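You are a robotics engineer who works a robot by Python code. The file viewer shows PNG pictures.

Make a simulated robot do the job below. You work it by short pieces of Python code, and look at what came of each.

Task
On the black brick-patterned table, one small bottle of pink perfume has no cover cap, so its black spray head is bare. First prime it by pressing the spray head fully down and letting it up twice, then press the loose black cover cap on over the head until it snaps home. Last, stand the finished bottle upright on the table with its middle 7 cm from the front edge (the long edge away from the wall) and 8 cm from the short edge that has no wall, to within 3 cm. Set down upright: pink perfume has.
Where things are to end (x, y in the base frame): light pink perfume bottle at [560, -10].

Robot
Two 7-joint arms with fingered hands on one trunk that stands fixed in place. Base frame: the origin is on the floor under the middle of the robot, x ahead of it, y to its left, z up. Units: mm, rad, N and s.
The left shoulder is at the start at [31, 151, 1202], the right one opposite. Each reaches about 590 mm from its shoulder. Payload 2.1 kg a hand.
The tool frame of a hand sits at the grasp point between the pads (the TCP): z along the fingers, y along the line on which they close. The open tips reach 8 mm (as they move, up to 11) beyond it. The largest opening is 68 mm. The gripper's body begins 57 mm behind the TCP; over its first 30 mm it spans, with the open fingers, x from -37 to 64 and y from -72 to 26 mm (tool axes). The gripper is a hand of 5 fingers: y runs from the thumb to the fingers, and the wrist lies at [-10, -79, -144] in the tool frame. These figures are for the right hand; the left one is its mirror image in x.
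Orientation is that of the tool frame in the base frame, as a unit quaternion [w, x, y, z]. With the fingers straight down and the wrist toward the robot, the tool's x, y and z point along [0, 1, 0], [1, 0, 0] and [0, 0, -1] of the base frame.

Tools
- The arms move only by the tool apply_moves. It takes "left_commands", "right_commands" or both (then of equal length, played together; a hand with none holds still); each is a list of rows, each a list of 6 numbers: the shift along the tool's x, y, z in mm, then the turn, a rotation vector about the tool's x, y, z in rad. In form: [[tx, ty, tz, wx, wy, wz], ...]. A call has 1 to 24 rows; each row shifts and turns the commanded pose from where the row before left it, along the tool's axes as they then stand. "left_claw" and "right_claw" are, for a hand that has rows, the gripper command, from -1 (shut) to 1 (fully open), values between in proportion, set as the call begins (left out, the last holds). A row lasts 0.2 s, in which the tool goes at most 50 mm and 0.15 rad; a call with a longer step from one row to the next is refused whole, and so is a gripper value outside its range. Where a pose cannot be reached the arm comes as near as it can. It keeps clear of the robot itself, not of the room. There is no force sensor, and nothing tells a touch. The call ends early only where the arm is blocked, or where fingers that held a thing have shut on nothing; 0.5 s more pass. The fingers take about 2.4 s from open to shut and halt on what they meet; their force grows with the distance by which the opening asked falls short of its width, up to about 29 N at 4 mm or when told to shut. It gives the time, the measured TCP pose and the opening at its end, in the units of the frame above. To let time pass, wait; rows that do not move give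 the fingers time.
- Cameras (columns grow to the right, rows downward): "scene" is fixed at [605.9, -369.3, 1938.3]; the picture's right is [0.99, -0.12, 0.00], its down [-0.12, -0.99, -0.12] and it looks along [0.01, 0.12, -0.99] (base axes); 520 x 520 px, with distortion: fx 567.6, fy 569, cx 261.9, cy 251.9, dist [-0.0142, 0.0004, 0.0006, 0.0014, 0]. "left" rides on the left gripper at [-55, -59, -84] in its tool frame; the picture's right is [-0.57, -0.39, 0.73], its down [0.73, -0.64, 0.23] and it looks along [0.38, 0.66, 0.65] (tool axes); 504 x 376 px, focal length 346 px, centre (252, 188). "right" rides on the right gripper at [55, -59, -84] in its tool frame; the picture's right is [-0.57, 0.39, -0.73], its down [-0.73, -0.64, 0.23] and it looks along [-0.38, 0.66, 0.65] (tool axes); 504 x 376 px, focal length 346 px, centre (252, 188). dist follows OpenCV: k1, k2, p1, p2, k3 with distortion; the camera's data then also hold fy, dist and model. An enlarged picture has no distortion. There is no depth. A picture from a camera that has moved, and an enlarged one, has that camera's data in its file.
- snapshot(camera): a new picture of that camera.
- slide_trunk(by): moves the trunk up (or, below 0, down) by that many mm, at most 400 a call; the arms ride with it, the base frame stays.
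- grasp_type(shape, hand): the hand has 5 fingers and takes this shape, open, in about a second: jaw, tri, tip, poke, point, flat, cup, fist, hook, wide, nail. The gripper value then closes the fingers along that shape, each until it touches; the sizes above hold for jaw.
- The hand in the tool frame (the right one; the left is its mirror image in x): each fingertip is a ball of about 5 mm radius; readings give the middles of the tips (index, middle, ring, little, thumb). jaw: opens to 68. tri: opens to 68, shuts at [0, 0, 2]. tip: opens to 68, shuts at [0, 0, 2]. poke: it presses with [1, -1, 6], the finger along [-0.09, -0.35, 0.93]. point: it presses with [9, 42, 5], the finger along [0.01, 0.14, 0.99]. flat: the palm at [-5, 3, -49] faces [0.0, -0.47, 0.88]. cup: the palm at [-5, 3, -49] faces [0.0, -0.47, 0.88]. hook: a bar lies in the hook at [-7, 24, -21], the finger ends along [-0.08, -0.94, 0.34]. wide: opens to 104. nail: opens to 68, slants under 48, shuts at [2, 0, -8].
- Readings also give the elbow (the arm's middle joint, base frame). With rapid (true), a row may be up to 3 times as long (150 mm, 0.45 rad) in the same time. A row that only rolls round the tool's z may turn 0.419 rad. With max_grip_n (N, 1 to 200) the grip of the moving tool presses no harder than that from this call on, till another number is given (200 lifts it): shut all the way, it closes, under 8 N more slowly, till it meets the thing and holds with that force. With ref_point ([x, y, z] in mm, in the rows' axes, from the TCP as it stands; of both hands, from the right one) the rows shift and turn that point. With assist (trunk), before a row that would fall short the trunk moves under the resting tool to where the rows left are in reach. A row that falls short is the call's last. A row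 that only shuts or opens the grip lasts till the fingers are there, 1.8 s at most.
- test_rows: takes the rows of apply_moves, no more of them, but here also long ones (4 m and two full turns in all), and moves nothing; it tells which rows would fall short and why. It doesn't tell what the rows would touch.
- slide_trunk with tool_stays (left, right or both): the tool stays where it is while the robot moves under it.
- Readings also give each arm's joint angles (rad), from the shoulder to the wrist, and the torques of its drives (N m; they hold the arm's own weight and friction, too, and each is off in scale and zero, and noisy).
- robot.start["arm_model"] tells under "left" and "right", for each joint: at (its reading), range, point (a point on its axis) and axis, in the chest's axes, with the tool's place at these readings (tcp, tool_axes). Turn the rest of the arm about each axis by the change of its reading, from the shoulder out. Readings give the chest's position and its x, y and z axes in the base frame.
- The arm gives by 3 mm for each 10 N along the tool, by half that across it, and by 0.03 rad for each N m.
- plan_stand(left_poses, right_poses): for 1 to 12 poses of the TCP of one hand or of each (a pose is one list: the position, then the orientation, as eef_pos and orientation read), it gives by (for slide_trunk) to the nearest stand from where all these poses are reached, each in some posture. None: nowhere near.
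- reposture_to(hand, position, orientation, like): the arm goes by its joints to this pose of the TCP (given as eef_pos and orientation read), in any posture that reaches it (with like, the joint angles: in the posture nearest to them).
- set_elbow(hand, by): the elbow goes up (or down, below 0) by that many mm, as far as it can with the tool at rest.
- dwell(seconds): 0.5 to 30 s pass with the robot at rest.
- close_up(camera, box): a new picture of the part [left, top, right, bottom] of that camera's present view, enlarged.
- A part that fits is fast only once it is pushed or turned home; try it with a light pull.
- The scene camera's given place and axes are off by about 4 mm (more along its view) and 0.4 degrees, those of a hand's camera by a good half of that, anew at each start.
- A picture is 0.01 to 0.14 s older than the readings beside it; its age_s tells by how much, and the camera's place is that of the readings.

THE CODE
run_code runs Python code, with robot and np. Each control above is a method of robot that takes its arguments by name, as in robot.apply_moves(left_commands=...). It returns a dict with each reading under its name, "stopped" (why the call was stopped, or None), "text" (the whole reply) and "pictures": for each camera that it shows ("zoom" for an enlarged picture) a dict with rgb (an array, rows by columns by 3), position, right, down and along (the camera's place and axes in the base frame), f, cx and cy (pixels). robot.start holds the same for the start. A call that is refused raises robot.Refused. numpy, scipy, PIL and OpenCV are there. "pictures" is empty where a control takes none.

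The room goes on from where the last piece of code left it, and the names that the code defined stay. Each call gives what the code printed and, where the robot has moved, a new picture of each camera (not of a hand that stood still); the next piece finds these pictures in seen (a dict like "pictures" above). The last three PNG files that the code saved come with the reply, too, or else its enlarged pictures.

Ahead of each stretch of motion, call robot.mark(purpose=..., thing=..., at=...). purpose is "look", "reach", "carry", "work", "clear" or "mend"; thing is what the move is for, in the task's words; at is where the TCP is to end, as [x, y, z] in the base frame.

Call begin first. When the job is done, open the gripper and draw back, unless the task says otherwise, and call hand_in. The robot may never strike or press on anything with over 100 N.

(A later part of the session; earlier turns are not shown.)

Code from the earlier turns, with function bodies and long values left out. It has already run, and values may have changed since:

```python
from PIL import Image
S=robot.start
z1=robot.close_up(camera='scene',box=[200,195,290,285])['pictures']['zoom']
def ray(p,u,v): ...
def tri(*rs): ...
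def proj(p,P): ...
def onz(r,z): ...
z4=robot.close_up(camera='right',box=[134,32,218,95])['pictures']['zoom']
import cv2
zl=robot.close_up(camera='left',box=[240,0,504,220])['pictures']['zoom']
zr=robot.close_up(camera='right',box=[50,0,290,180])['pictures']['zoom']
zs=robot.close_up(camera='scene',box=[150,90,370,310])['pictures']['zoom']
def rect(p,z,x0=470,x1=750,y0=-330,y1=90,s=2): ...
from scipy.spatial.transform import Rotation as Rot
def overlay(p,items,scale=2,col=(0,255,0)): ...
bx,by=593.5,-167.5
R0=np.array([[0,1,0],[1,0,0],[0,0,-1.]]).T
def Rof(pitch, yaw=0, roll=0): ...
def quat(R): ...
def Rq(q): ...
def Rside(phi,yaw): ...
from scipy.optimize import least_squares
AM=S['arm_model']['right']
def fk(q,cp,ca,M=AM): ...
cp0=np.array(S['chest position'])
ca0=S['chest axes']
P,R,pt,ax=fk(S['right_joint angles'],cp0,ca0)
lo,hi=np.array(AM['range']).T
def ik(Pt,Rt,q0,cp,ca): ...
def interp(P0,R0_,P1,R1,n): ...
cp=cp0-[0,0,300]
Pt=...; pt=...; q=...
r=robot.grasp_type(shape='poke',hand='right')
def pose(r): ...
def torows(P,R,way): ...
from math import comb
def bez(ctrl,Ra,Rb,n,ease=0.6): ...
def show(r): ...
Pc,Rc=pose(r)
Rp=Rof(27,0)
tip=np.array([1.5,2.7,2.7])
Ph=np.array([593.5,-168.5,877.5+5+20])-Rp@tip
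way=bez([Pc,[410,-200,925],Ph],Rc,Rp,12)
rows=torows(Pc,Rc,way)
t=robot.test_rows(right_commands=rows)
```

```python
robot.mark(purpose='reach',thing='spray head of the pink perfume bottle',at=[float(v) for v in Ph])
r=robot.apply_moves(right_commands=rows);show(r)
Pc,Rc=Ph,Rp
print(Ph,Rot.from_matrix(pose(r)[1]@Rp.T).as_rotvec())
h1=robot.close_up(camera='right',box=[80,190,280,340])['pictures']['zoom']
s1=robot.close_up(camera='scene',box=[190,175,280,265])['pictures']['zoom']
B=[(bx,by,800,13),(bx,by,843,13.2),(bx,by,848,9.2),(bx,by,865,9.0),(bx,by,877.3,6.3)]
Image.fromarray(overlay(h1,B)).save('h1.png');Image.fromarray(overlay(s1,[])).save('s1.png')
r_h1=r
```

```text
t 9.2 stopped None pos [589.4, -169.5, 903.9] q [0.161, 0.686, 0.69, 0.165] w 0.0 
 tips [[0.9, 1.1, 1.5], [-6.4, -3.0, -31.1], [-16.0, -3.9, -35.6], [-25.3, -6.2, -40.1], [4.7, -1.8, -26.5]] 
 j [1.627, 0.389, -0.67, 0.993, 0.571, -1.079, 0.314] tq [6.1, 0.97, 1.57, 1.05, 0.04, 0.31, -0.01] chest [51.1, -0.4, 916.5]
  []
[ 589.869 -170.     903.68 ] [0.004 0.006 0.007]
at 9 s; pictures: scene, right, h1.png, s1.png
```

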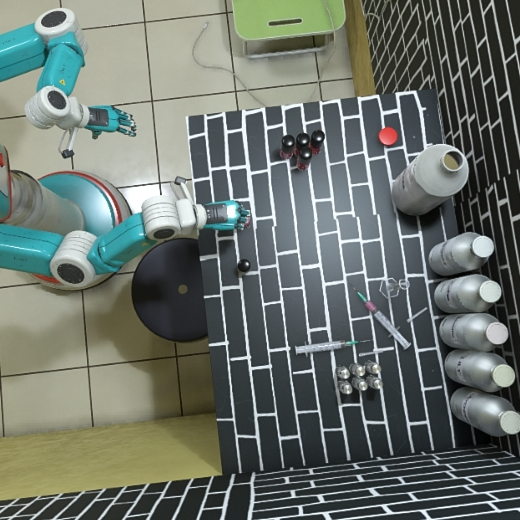

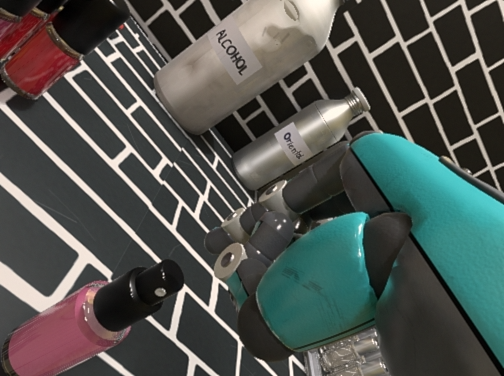

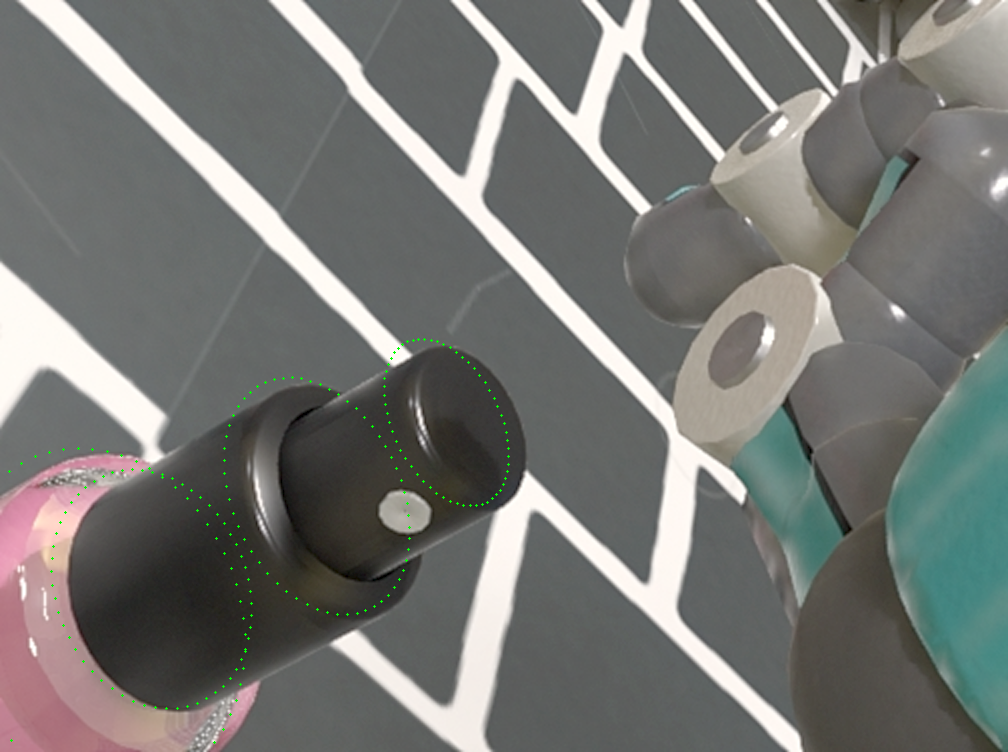

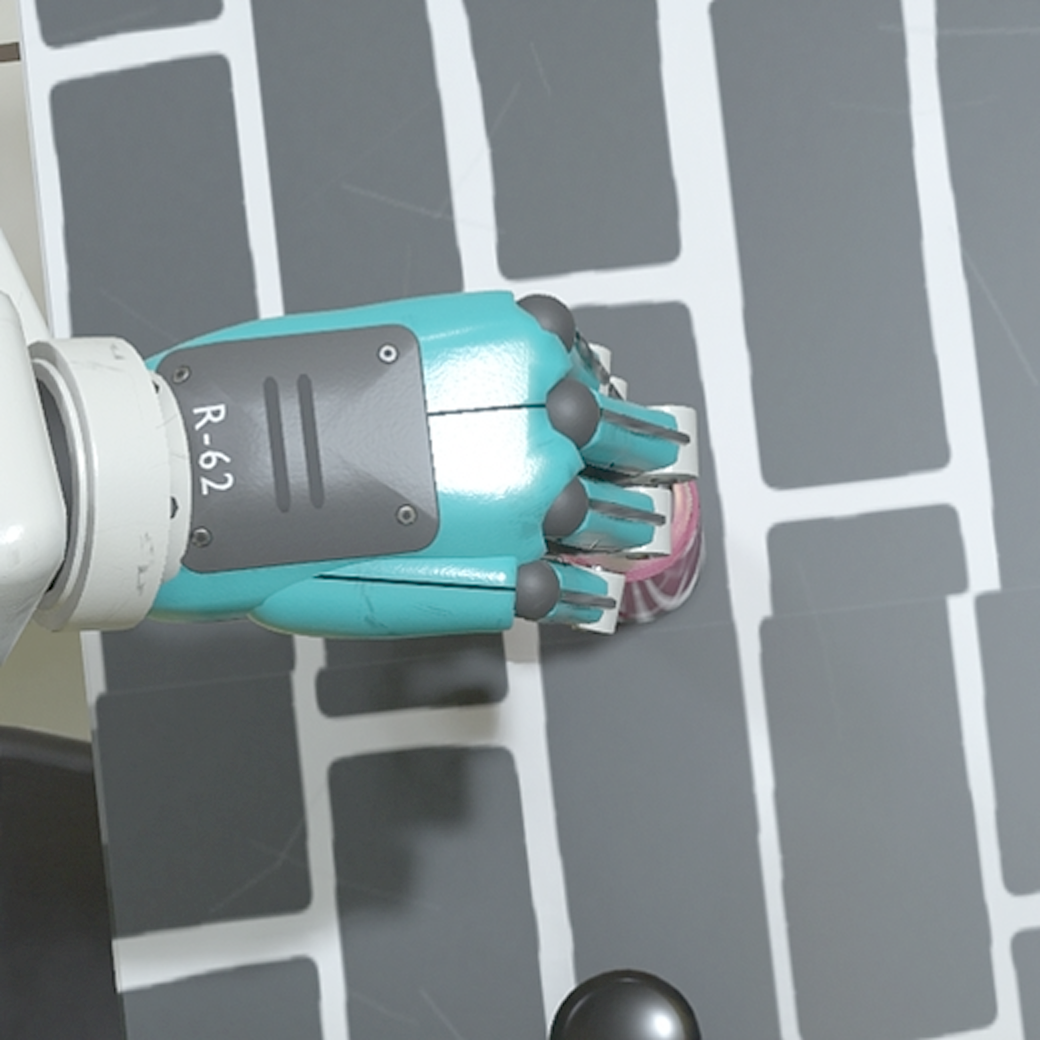

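```python
Pm,Rm=pose(r)
tipb=Pm+Rm@np.array(r['right_fingertips'][0]);print('tip',tipb,proj(h1,tipb)*2, 'px/mm',2*h1['f']/((tipb-h1['position'])@h1['along']))
print('head',tri(ray(h1,464/2,426/2),ray(z4,690/2,202/2)))
from scipy.ndimage import map_coordinates,gaussian_filter
def gray(p,sig):
    g=p['rgb'].astype(float).min(2)
    g=np.clip((g-120)/70,0,1)
    return gaussian_filter(g,sig)
def adj(p,x):
    Rr=Rot.from_rotvec(np.array(x[3:])/1000).as_matrix();q=dict(p)
    q['position']=p['position']+x[:3]
    for k in ('right','down','along'): q[k]=Rr@p[k]
    return q
def matches(p,ref,z=800,x0=500,x1=760,y0=-340,y1=60,step=14,half=16,s=3,srch=8,thr=0.9):
    A=rect(ref,z,x0-30,x1+30,y0-30,y1+30,s).min(2).astype(np.float32);Bm=rect(p,z,x0-30,x1+30,y0-30,y1+30,s)
    val=rect({**p,'rgb':np.full_like(p['rgb'],255)},z,x0-30,x1+30,y0-30,y1+30,s)[...,0]>250
    Bm=Bm.min(2).astype(np.float32);out=[]
    for X in np.arange(x0+10,x1,step):
        for Y in np.arange(y0,y1,step):
            c=int((X-x0+30)*s);rr=int((y1+30-Y)*s);h=half*s;w=srch*s
            if not val[rr-h:rr+h,c-h:c+h].all(): continue
            T=Bm[rr-h:rr+h,c-h:c+h]
            gy,gx=np.gradient(T[6:-6,6:-6]);ev=np.linalg.eigvalsh([[np.mean(gx*gx),np.mean(gx*gy)],[np.mean(gx*gy),np.mean(gy*gy)]])
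            if ev[0]<25 or ev[0]<0.2*ev[1]: continue
            m=cv2.matchTemplate(A[rr-h-w:rr+h+w,c-h-w:c+h+w],T,cv2.TM_CCOEFF_NORMED)
            i,j=np.unravel_index(m.argmax(),m.shape)
            if m.max()<thr or not(0<i<2*w and 0<j<2*w): continue
            dj=0.5*(m[i,j-1]-m[i,j+1])/(m[i,j-1]-2*m[i,j]+m[i,j+1]);di=0.5*(m[i-1,j]-m[i+1,j])/(m[i-1,j]-2*m[i,j]+m[i+1,j])
            out.append((proj(p,[X,Y,z]),proj(ref,[X+(j+dj-w)/s,Y-(i+di-w)/s,z])))
    return np.array(out)
hv=robot.snapshot(camera='right')['pictures']['right']
views=[(zr,pose(S)),(hv,pose(r))]
MM=[matches(v[0],zs) for v in views];ML=matches(zl,zs)
print([len(m) for m in MM],len(ML))
def hand(p,R,e): return adj(p,np.r_[R@e[:3],R@e[3:]])
def back(p,uv,z):
    d=p['along']+np.outer((uv[:,0]-p['cx'])/p['f'],p['right'])+np.outer((uv[:,1]-p['cy'])/p['f'],p['down'])
    return p['position']+d*((z-p['position'][2])/d[:,2])[:,None]
def calib():
    def f(x):
        sc=adj(zs,x[:6]);z=800+x[18];res=[x[:3]/[3,3,6],x[3:6]/5,x[6:9]/1.5,x[9:12]/3,x[12:15]/1.5,x[15:18]/3]
        for i,((p,(P,R)),m) in enumerate(zip(views,MM)):
            n=x[19+6*i:25+6*i];res+=[n[:3]/0.3,n[3:]/1.5]
            res.append((back(adj(hand(p,R,x[6:12]),n),m[:,0],z)-back(sc,m[:,1],z))[:,:2].ravel()/0.4)
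        res.append((back(adj(zl,x[12:18]),ML[:,0],z)-back(sc,ML[:,1],z))[:,:2].ravel()/0.4)
        return np.concatenate(res)
    s=least_squares(f,np.zeros(19+6*len(views)),loss='soft_l1');print('rms',np.sqrt(np.mean(s.fun**2)));return s.x
X=calib();print('scene',X[:6],'right',X[6:12],'left',X[12:18],'z',X[18],X[19:])
def cam(p,i): return adj(hand(p,views[i][1][1],X[6:12]),X[19+6*i:25+6*i])
print('head',tri(ray(cam(h1,1),464/2,426/2),ray(cam(z4,0),690/2,202/2),ray(adj(z1,X[:6]),249,118)))
print('tip px',proj(cam(h1,1),tipb)*2)
```

```text
tip [ 591.05  -168.585  903.057] [745.153 289.432] px/mm 15.212139585953226
head (array([ 593.048, -168.365,  878.125]), [np.float64(0.10380741321051717), np.float64(0.1038074132106606)])
[70, 19] 60
rms 0.43127379432851376
scene [ 0.509  1.021 -0.352  0.677  0.605 -0.138] right [-0.254 -1.181 -2.25   1.814 -2.866  0.759] left [ 1.143  0.014 -1.049  2.953  1.374 -2.443] z -1.735360323246438 [-0.007 -0.1    0.035 -0.698  0.499 -0.349 -0.035  0.088  0.001  0.033
 -0.087  0.192]
head (array([ 593.2  , -170.061,  877.815]), [np.float64(0.14267685353637935), np.float64(0.13082147546219972), np.float64(0.268100822964848)])
tip px [726.753 273.38 ]
at 9 s; pictures: none, as the robot has not moved
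```

```python
h2=robot.close_up(camera='right',box=[150,195,290,300])['pictures']['zoom']
c=cam(h2,1)
bx,by=593.2,-170.0
B=[(bx,by,799.5,13),(bx,by,843,13.2),(bx,by,848,9.0),(bx,by,865,9.0),(bx,by,877.5,6.3)]
im=overlay(c,B)
def sph(im,c,P,r,col=(255,0,0)):
    uv=(proj(c,P)+.5)*2-.5;cv2.circle(im,(int(uv[0]),int(uv[1])),int(2*r*c['f']/((P-c['position'])@c['along'])),col,1);cv2.circle(im,(int(uv[0]),int(uv[1])),2,col,-1)
def line(im,c,P,Q,col=(255,255,0)):
    a=(proj(c,P)+.5)*2-.5;b=(proj(c,Q)+.5)*2-.5;cv2.line(im,tuple(int(round(v)) for v in a),tuple(int(round(v)) for v in b),col,1)
sph(im,c,tipb,5);line(im,c,[bx,by,850],[bx,by,915]);line(im,c,tipb,tipb-Rm@np.array([-0.09,-0.35,0.93])*15,(255,0,255))
Image.fromarray(im).save('h2.png')
c=adj(s1,X[:6]);im=overlay(c,B[-1:]+B[:1])
for tp in r['right_fingertips']: sph(im,c,Pm+Rm@np.array(tp),5)
Image.fromarray(im).save('s1.png')
```

```text
at 9 s; pictures: h2.png, s1.png
```

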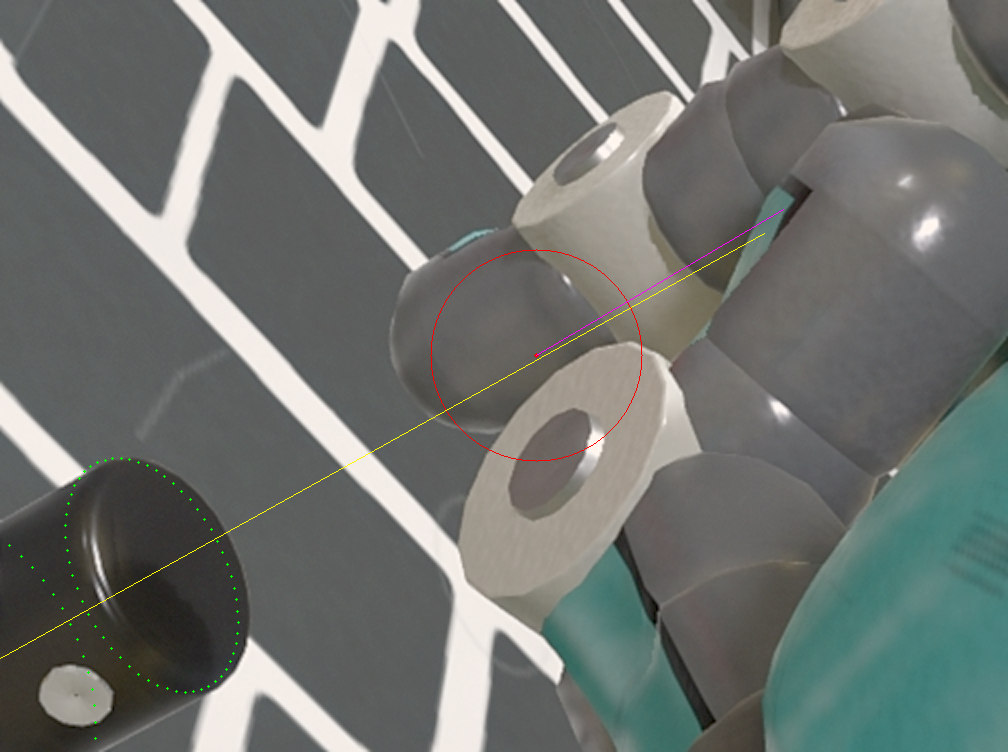

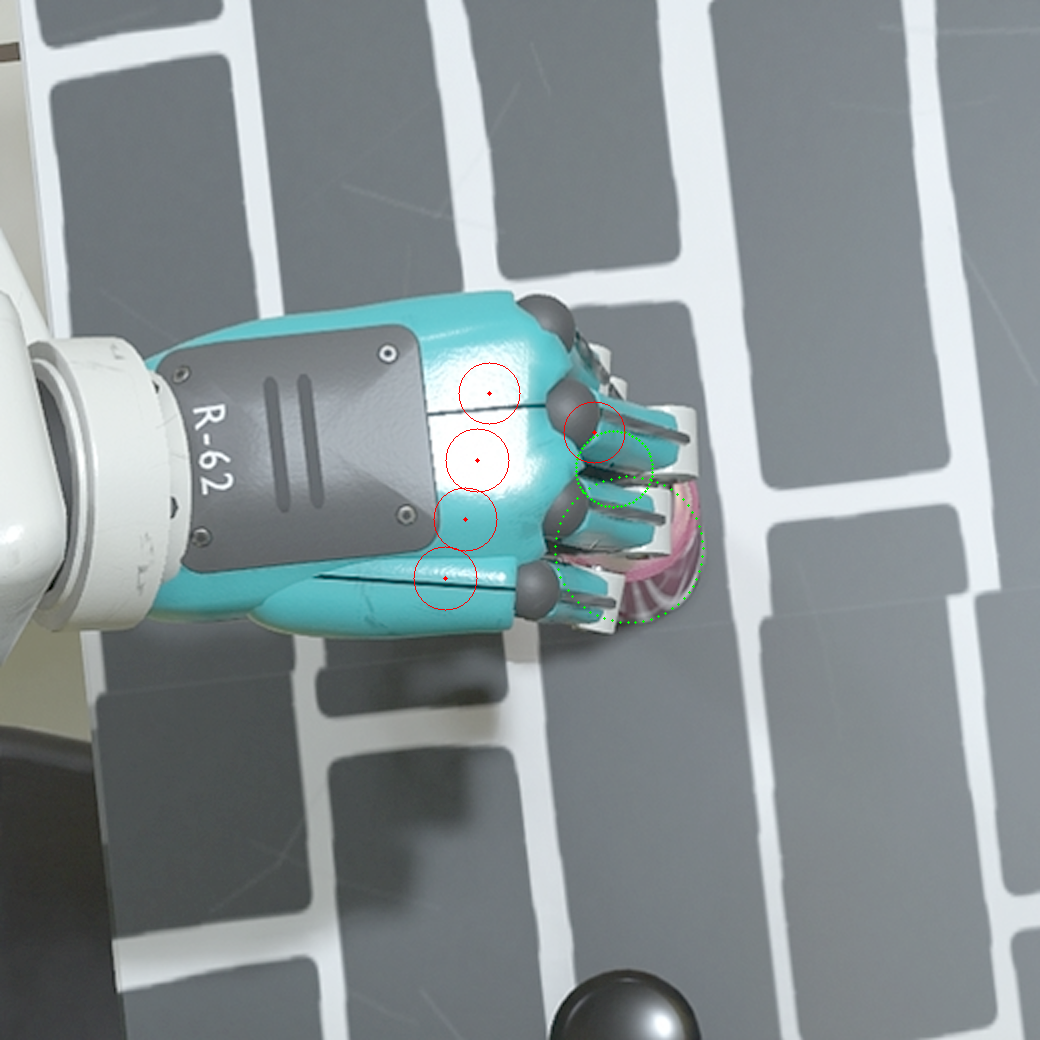

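```python
def go(way,**kw):
    global Pc,Rc,r
    rows=torows(Pc,Rc,way)
    r=robot.apply_moves(right_commands=rows,**kw)
    Pc,Rc=np.array(way[-1][0],float),way[-1][1]
    show(r);print('  cmd',Pc,'err',pose(r)[0]-Pc,Rot.from_matrix(pose(r)[1]@Rc.T).as_rotvec())
    return r
def lin(d,n,ease=0.0): return bez([Pc,Pc+np.array(d,float)],Rc,Rc,n,ease)
def hcam(p): return hand(p,pose(r)[1],X[6:12])
robot.mark(purpose='reach',thing='spray head of the pink perfume bottle',at=[float(v) for v in Pc+[0.8,-2.5,-18]])
go([(Pc+[0.6,-1.8,-8],Rc),(Pc+[0.8,-2.5,-14],Rc),(Pc+[0.8,-2.5,-18],Rc)])
def look(name,box=[120,200,280,320],items=None):
    h=robot.close_up(camera='right',box=box)['pictures']['zoom'];c=hcam(h)
    im=overlay(c,B if items is None else items);line(im,c,[bx,by,850],[bx,by,905]);Image.fromarray(im).save(name);return c
c0=look('p0.png')
```

```text
t 10.0 stopped None pos [590.5, -171.8, 886.6] q [0.161, 0.686, 0.69, 0.165] w 0.0 
 tips [[0.9, 1.1, 1.5], [-6.4, -3.0, -31.1], [-16.0, -3.9, -35.6], [-25.3, -6.2, -40.1], [4.7, -1.8, -26.5]] 
 j [1.571, 0.407, -0.668, 1.021, 0.56, -1.045, 0.325] tq [5.49, 0.58, 1.44, 1.34, -0.08, 0.35, 0.08] chest [51.1, -0.4, 916.5]
  []
  cmd [ 590.669 -172.5    885.68 ] err [-0.169  0.7    0.92 ] [0.004 0.006 0.007]
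at 10 s; pictures: scene, right, p0.png
```

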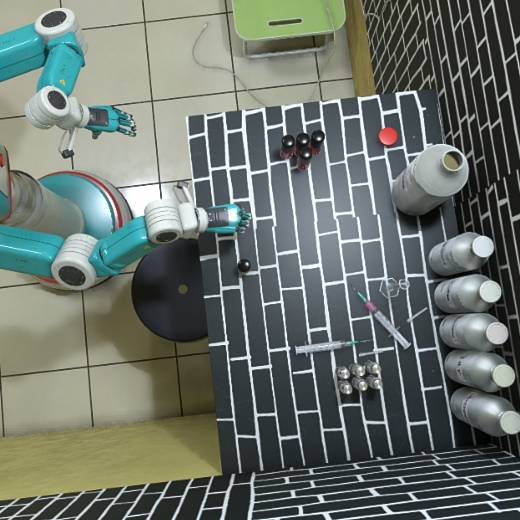

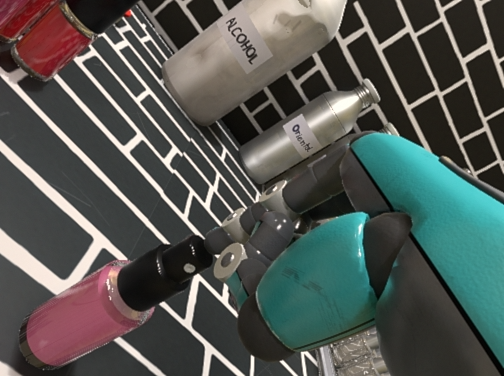

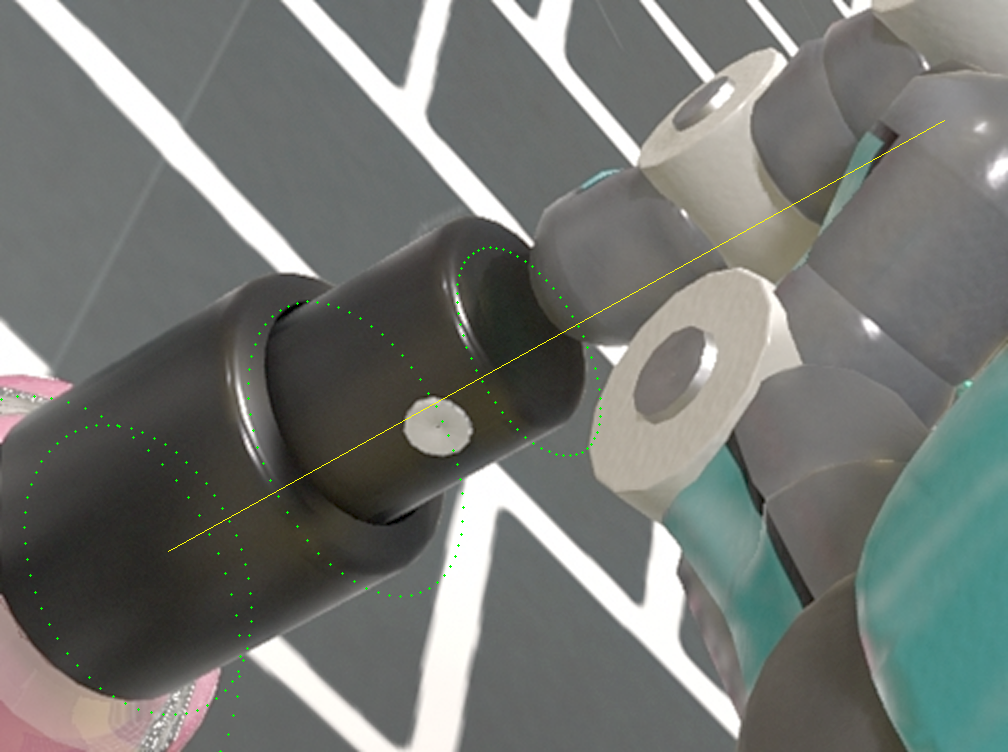

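```python
Ptop=Pc.copy();r_top=r
robot.mark(purpose='work',thing='spray head of the pink perfume bottle',at=[float(v) for v in Pc+[0,0,-10]])
go(lin([0,0,-10],4))
c1=look('p1.png')
```

```text
t 11.3 stopped None pos [588.5, -171.7, 880.0] q [0.163, 0.686, 0.689, 0.167] w 0.0 
 tips [[0.8, 3.5, 3.0], [-6.4, -3.0, -31.1], [-16.0, -3.9, -35.6], [-25.3, -6.2, -40.1], [4.7, -1.8, -26.5]] 
 j [1.546, 0.408, -0.668, 1.028, 0.552, -1.025, 0.333] tq [1.82, -0.44, 0.09, -0.65, 0.3, -0.9, -0.09] chest [48.6, 0.7, 917.1]
  []
  cmd [ 590.669 -172.5    875.68 ] err [-2.169  0.8    4.32 ] [0.005 0.    0.005]
at 11 s; pictures: scene, right, p1.png
```

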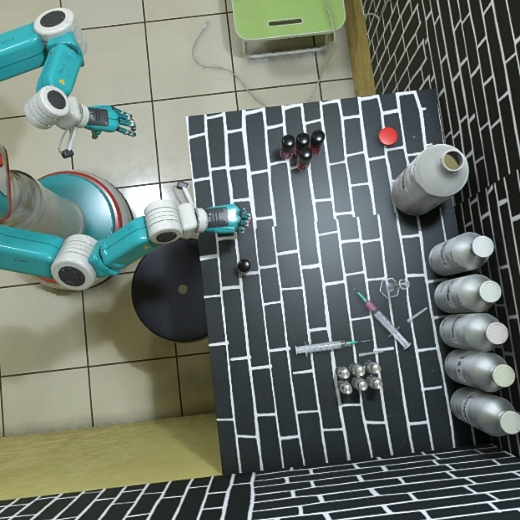

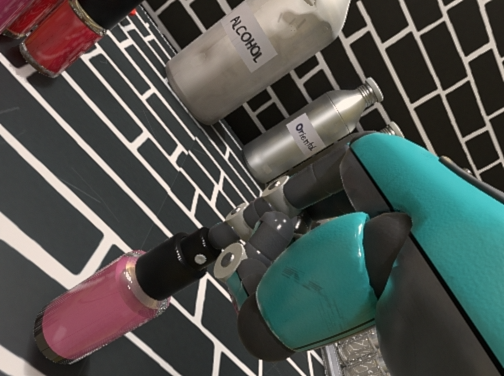

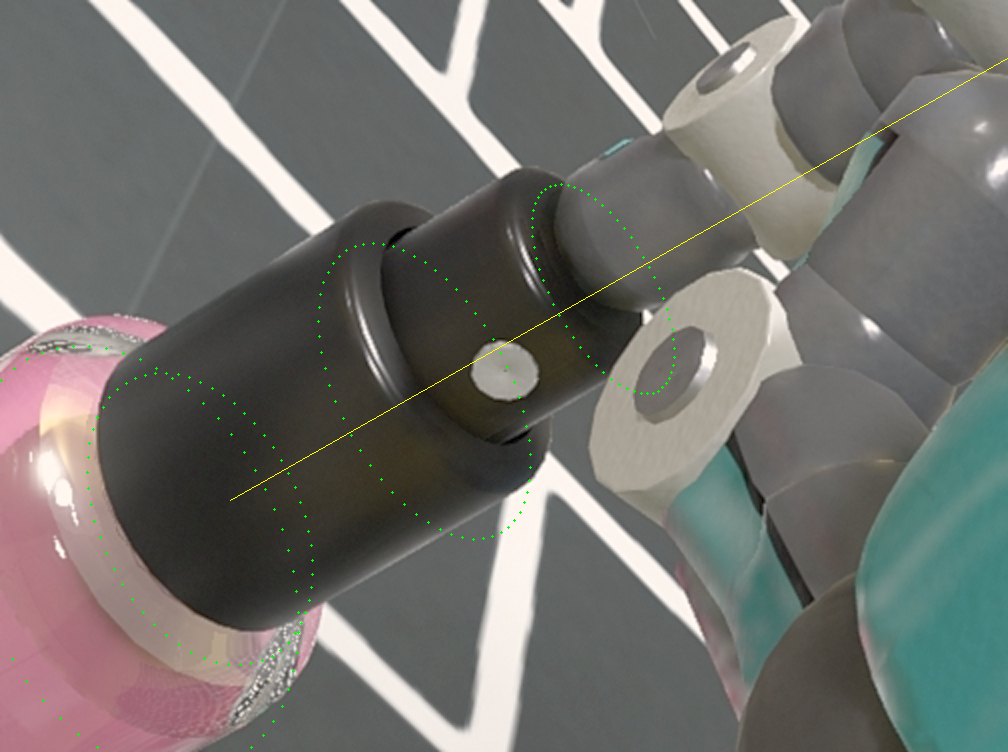

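```python
def force(r,r0):
    P,R,pt,ax=fk(r['right_joint angles'],np.array(r['chest position']),r['chest axes'])
    J=np.array([np.cross(ax[i],(P-pt[i])/1000) for i in range(7)]);w=1/np.array([.3,.3,.15,.15,.06,.05,.05])
    return np.linalg.lstsq(J*w[:,None],-(np.array(r['right_joint torques'])-r0['right_joint torques'])*w,rcond=None)[0]
print('F',force(r,r_top))
robot.mark(purpose='work',thing='spray head of the pink perfume bottle',at=[float(v) for v in Pc+[0,0,-4]])
go(lin([0,0,-4],2));print('F',force(r,r_top))
c2=look('p2.png')
```

```text
F [ 2.373 -0.343  8.058]
t 12.0 stopped None pos [588.8, -171.5, 878.6] q [0.163, 0.685, 0.689, 0.169] w 0.0 
 tips [[0.9, 2.9, 3.2], [-6.4, -3.0, -31.1], [-16.0, -3.9, -35.6], [-25.3, -6.2, -40.1], [4.7, -1.8, -26.5]] 
 j [1.539, 0.41, -0.667, 1.033, 0.55, -1.018, 0.335] tq [-0.44, -0.46, -0.69, -1.98, 0.42, -1.81, -0.15] chest [47.2, 0.5, 917.2]
  []
  cmd [ 590.669 -172.5    871.68 ] err [-1.869  1.     6.92 ] [ 0.007 -0.003  0.007]
F [ 5.054  0.42  12.873]
at 12 s; pictures: scene, p2.png
```

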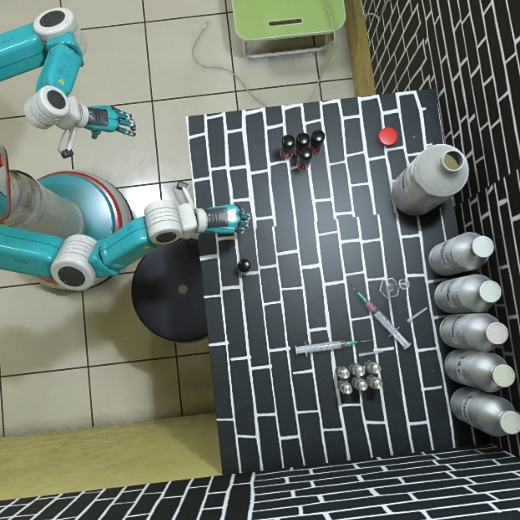

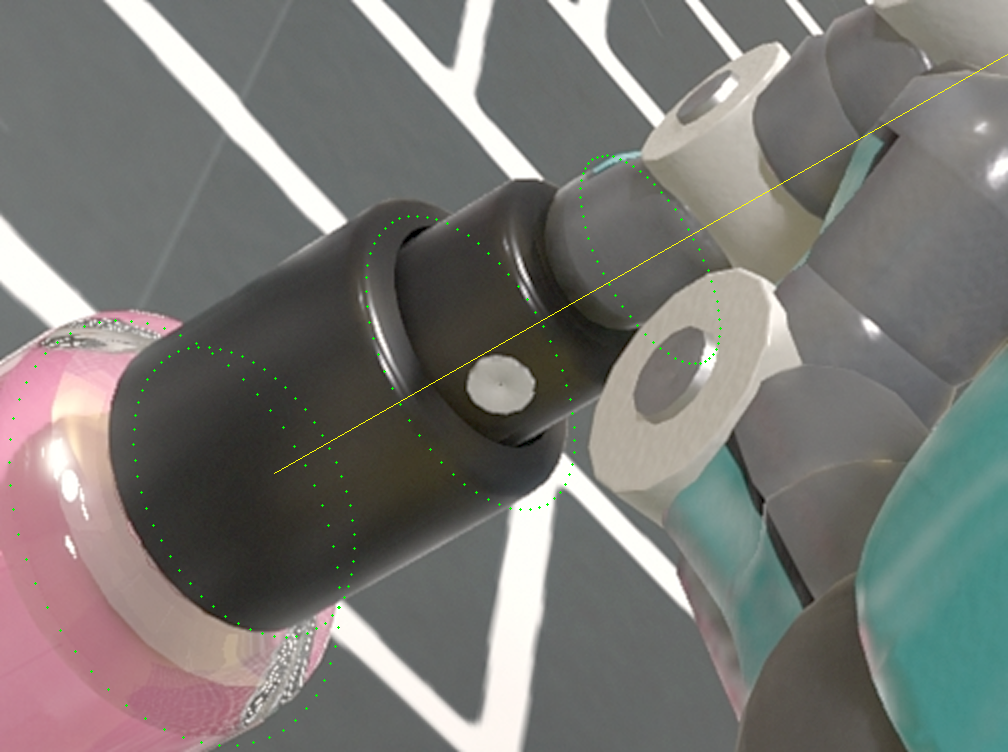

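```python
robot.mark(purpose='work',thing='spray head of the pink perfume bottle',at=[float(v) for v in Pc+[0,0,-3]])
go(lin([0,0,-3],2));print('F',force(r,r_top))
c3=look('p3.png')
Image.fromarray(np.vstack([np.hstack([overlay(c,[],1) for c in cc]) for cc in ((c0,c1),(c2,c3))])).save('cmp.png')
```

```text
t 12.9 stopped None pos [587.9, -170.8, 877.2] q [0.165, 0.683, 0.69, 0.171] w 0.0 
 tips [[-0.1, 6.8, 4.1], [-6.4, -3.0, -31.1], [-16.0, -3.9, -35.6], [-25.3, -6.2, -40.1], [4.7, -1.8, -26.5]] 
 j [1.532, 0.41, -0.667, 1.031, 0.545, -1.007, 0.337] tq [-2.56, -0.15, -1.55, -3.37, 0.6, -2.78, -0.25] chest [47.8, -0.0, 918.4]
  []
  cmd [ 590.669 -172.5    868.68 ] err [-2.769  1.7    8.52 ] [ 0.006 -0.009  0.012]
F [ 8.583  1.261 17.679]
at 13 s; pictures: scene, p3.png, cmp.png
```

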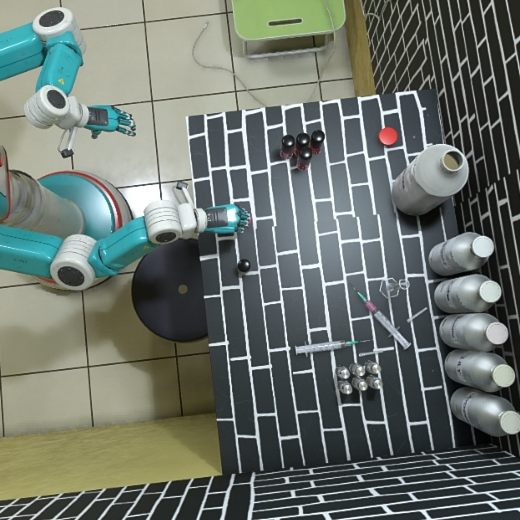

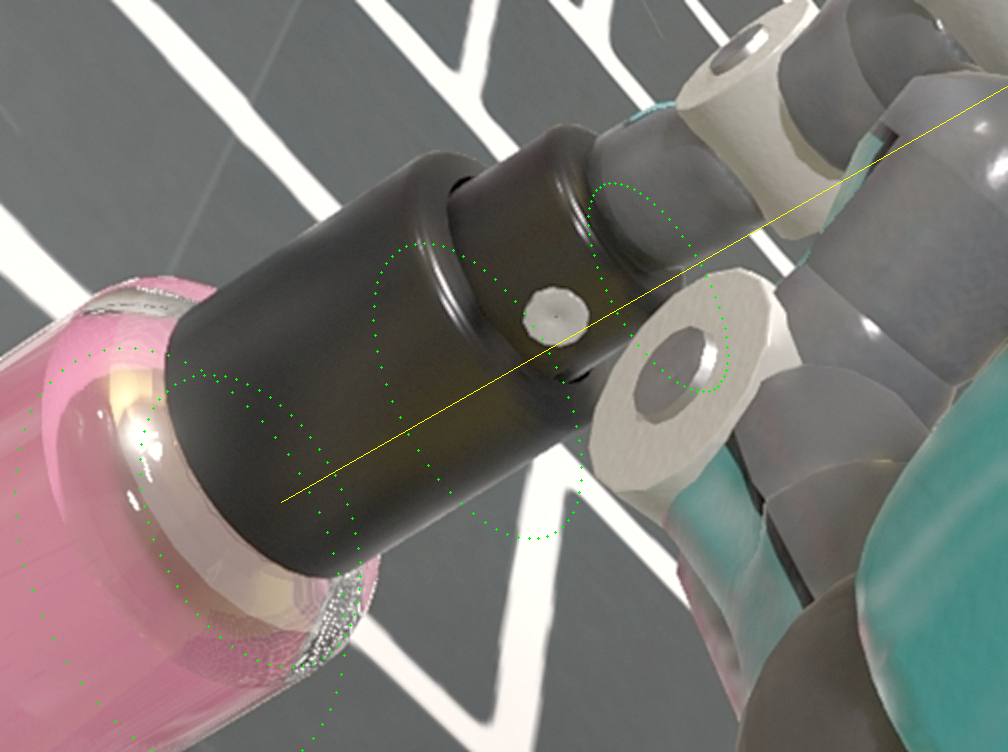

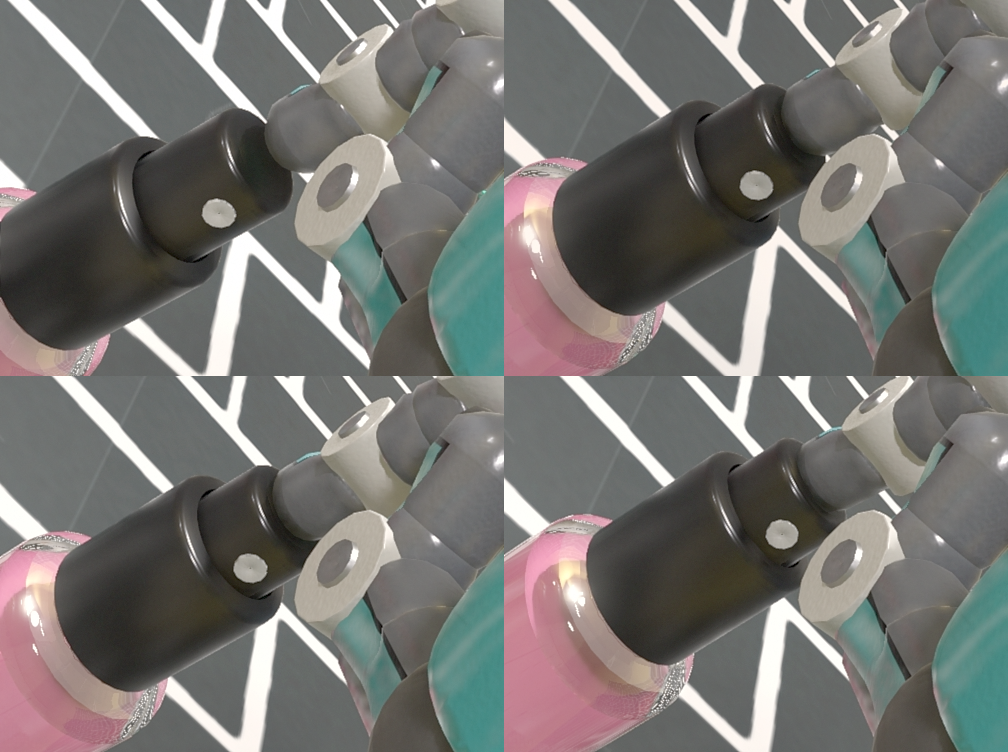

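```python
robot.mark(purpose='work',thing='spray head of the pink perfume bottle',at=[float(v) for v in Ptop])
go([(Ptop+[0,0,d],Rc) for d in (-14.5,-12,-9,-6,-3,0)]);print('F',force(r,r_top))
c4=look('p4.png')
Image.fromarray(np.hstack([overlay(c,[],2) for c in (c0,c4)])).save('cmp.png')
```

```text
t 14.6 stopped None pos [590.1, -169.9, 887.9] q [0.161, 0.687, 0.69, 0.165] w 0.0 
 tips [[3.7, -8.1, -2.5], [-6.4, -3.0, -31.1], [-16.0, -3.9, -35.6], [-25.3, -6.2, -40.1], [4.7, -1.8, -26.5]] 
 j [1.578, 0.396, -0.663, 1.005, 0.559, -1.044, 0.319] tq [4.66, -0.11, 0.95, 0.46, 0.06, -0.25, -0.05] chest [50.1, 0.8, 916.3]
  []
  cmd [ 590.669 -172.5    885.68 ] err [-0.569  2.6    2.22 ] [0.005 0.006 0.005]
F [2.402 0.083 2.856]
at 15 s; pictures: scene, right, p4.png
```

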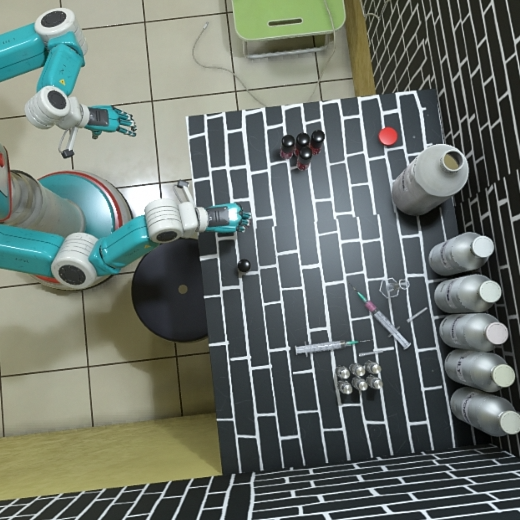

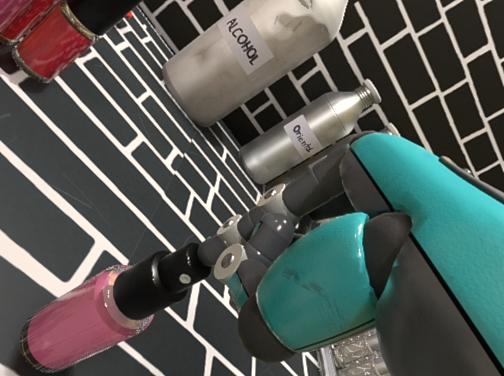

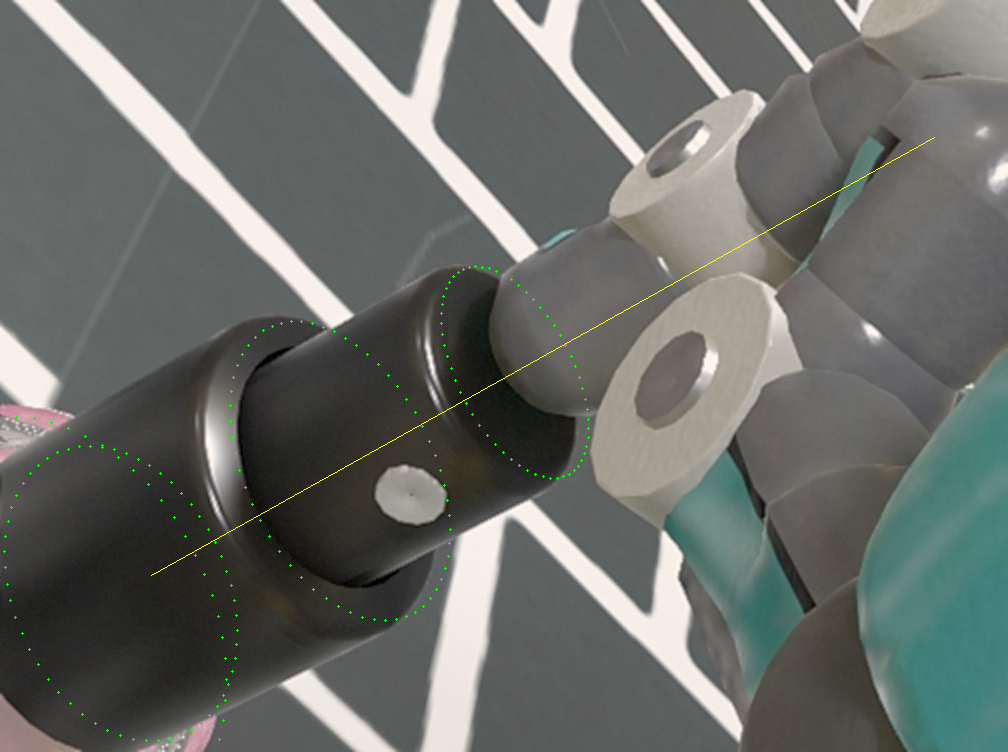

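```python
c5=look('p5.png',box=[0,180,262,376])
sn=robot.snapshot(camera='right');print(sn['text'])
s2=robot.close_up(camera='scene',box=[190,175,280,265])['pictures']['zoom']
Image.fromarray(overlay(adj(s2,X[:6]),B[:1])).save('s2.png')
```

```text
taken
at 15 s; pictures: p5.png, s2.png
```

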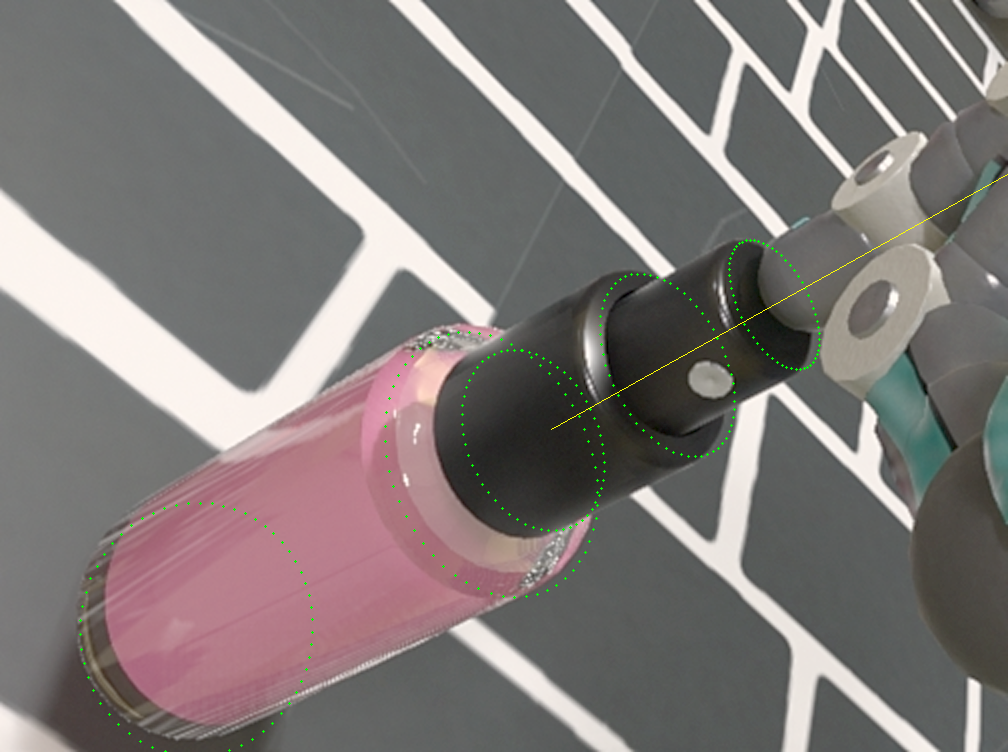

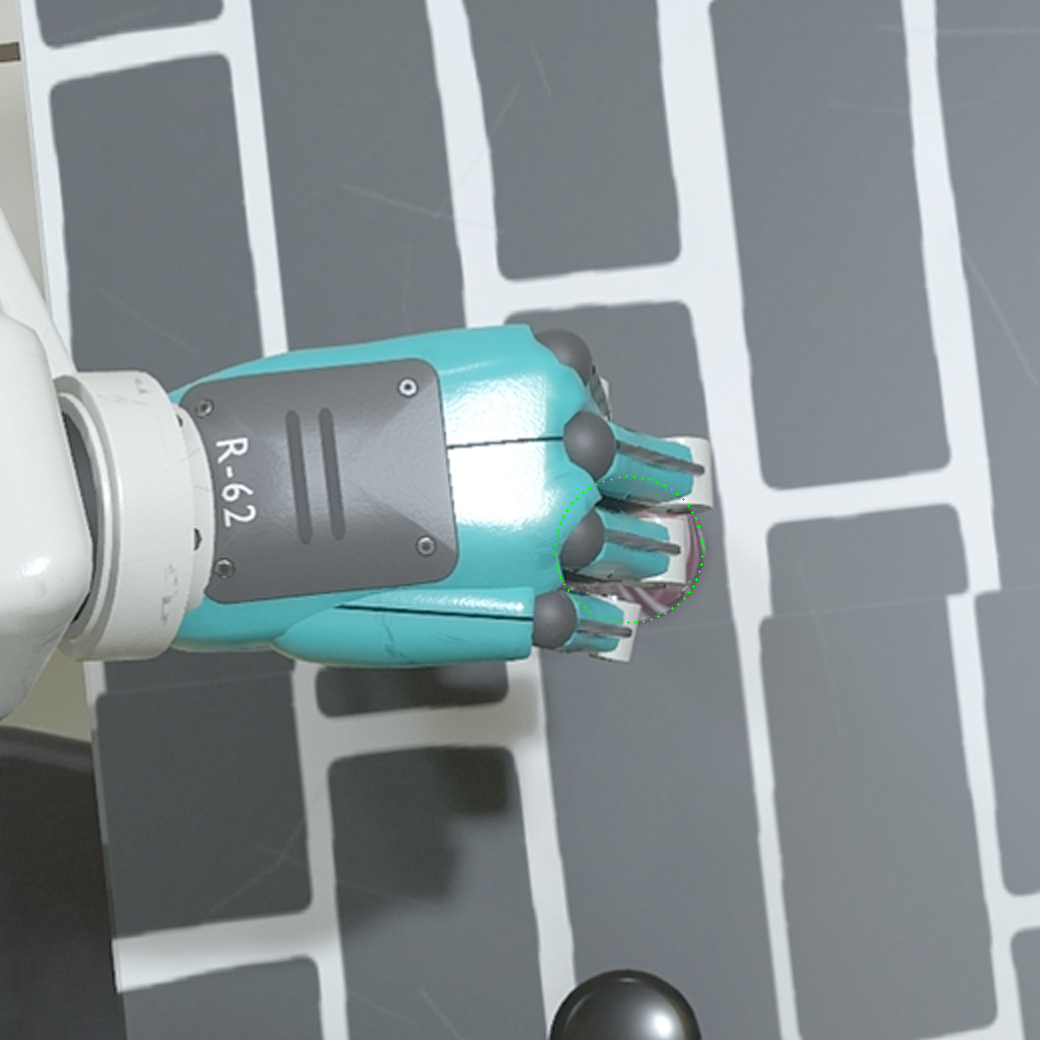

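```python
r=robot.dwell(seconds=1.0);show(r);print('F',force(r,r_top))
c5=look('p5.png')
```

```text
t 15.8 stopped None pos [589.9, -172.2, 886.4] q [0.16, 0.686, 0.69, 0.166] w 0.0 
 tips [[1.7, -0.9, 2.4], [-6.4, -3.0, -31.1], [-16.0, -3.9, -35.6], [-25.3, -6.2, -40.1], [4.7, -1.8, -26.5]] 
 j [1.571, 0.401, -0.663, 1.016, 0.557, -1.045, 0.321] tq [5.57, 0.61, 1.34, 1.21, -0.05, 0.28, 0.04] chest [50.6, 0.6, 916.3]
  []
F [0.405 0.059 0.265]
at 16 s; pictures: scene, p5.png
```

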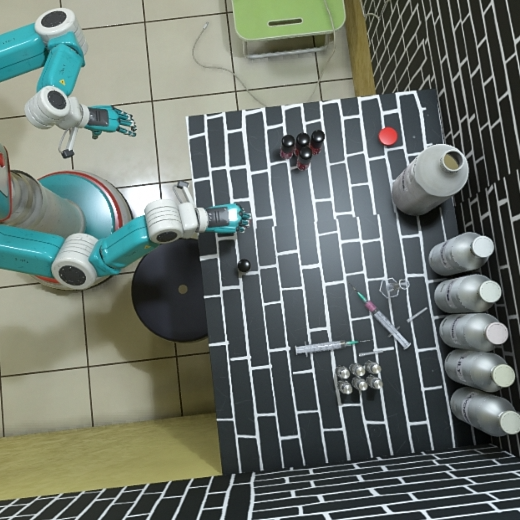

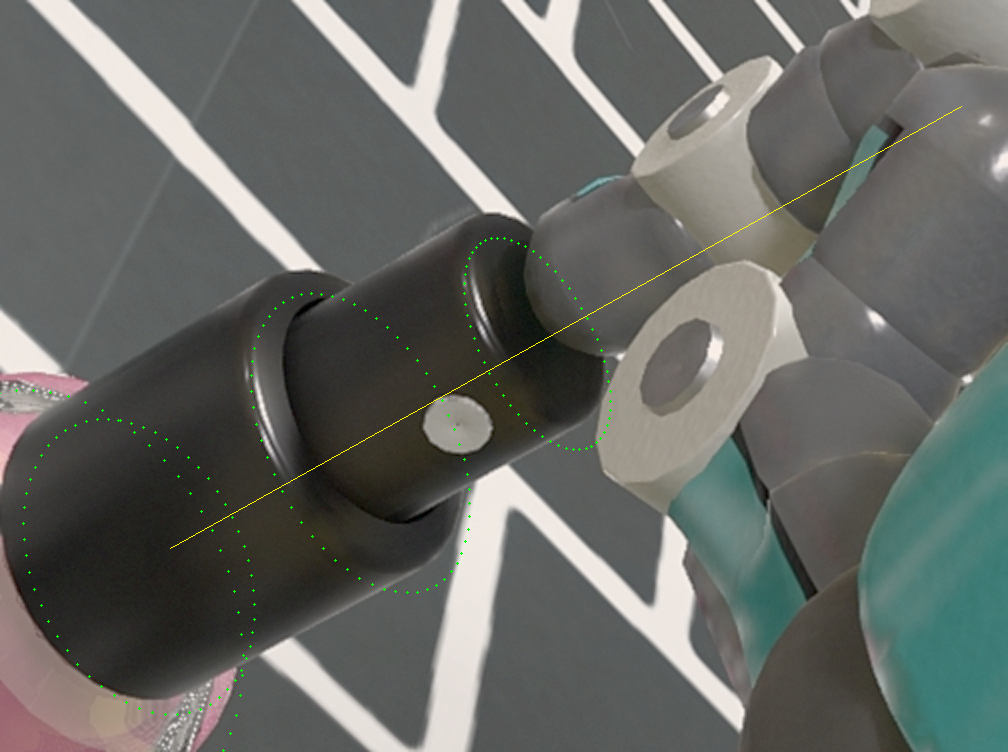

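```python
robot.mark(purpose='work',thing='spray head of the pink perfume bottle',at=[float(v) for v in Ptop+[0,0,-15]])
go([(Ptop+[0,0,d],Rc) for d in (-2,-3.5,-5,-6.5,-8,-9.5,-11,-12,-13,-14,-14.6,-15)]);print('F',force(r,r_top))
c6=look('p6.png')
Image.fromarray(np.hstack([overlay(c,[],2) for c in (c2,c6)])).save('cmp.png')
```

```text
t 18.6 stopped None pos [587.5, -170.3, 878.4] q [0.165, 0.685, 0.689, 0.17] w 0.0 
 tips [[1.5, 3.6, 3.2], [-6.4, -3.0, -31.1], [-16.0, -3.9, -35.6], [-25.3, -6.2, -40.1], [4.7, -1.8, -26.5]] 
 j [1.534, 0.41, -0.661, 1.04, 0.543, -1.019, 0.337] tq [-1.52, -0.23, -1.21, -2.67, 0.53, -2.35, -0.2] chest [47.7, 0.7, 916.9]
  []
  cmd [ 590.669 -172.5    870.68 ] err [-3.169  2.2    7.72 ] [ 0.006 -0.007  0.007]
F [ 7.242  0.844 15.428]
at 19 s; pictures: scene, right, p6.png
```

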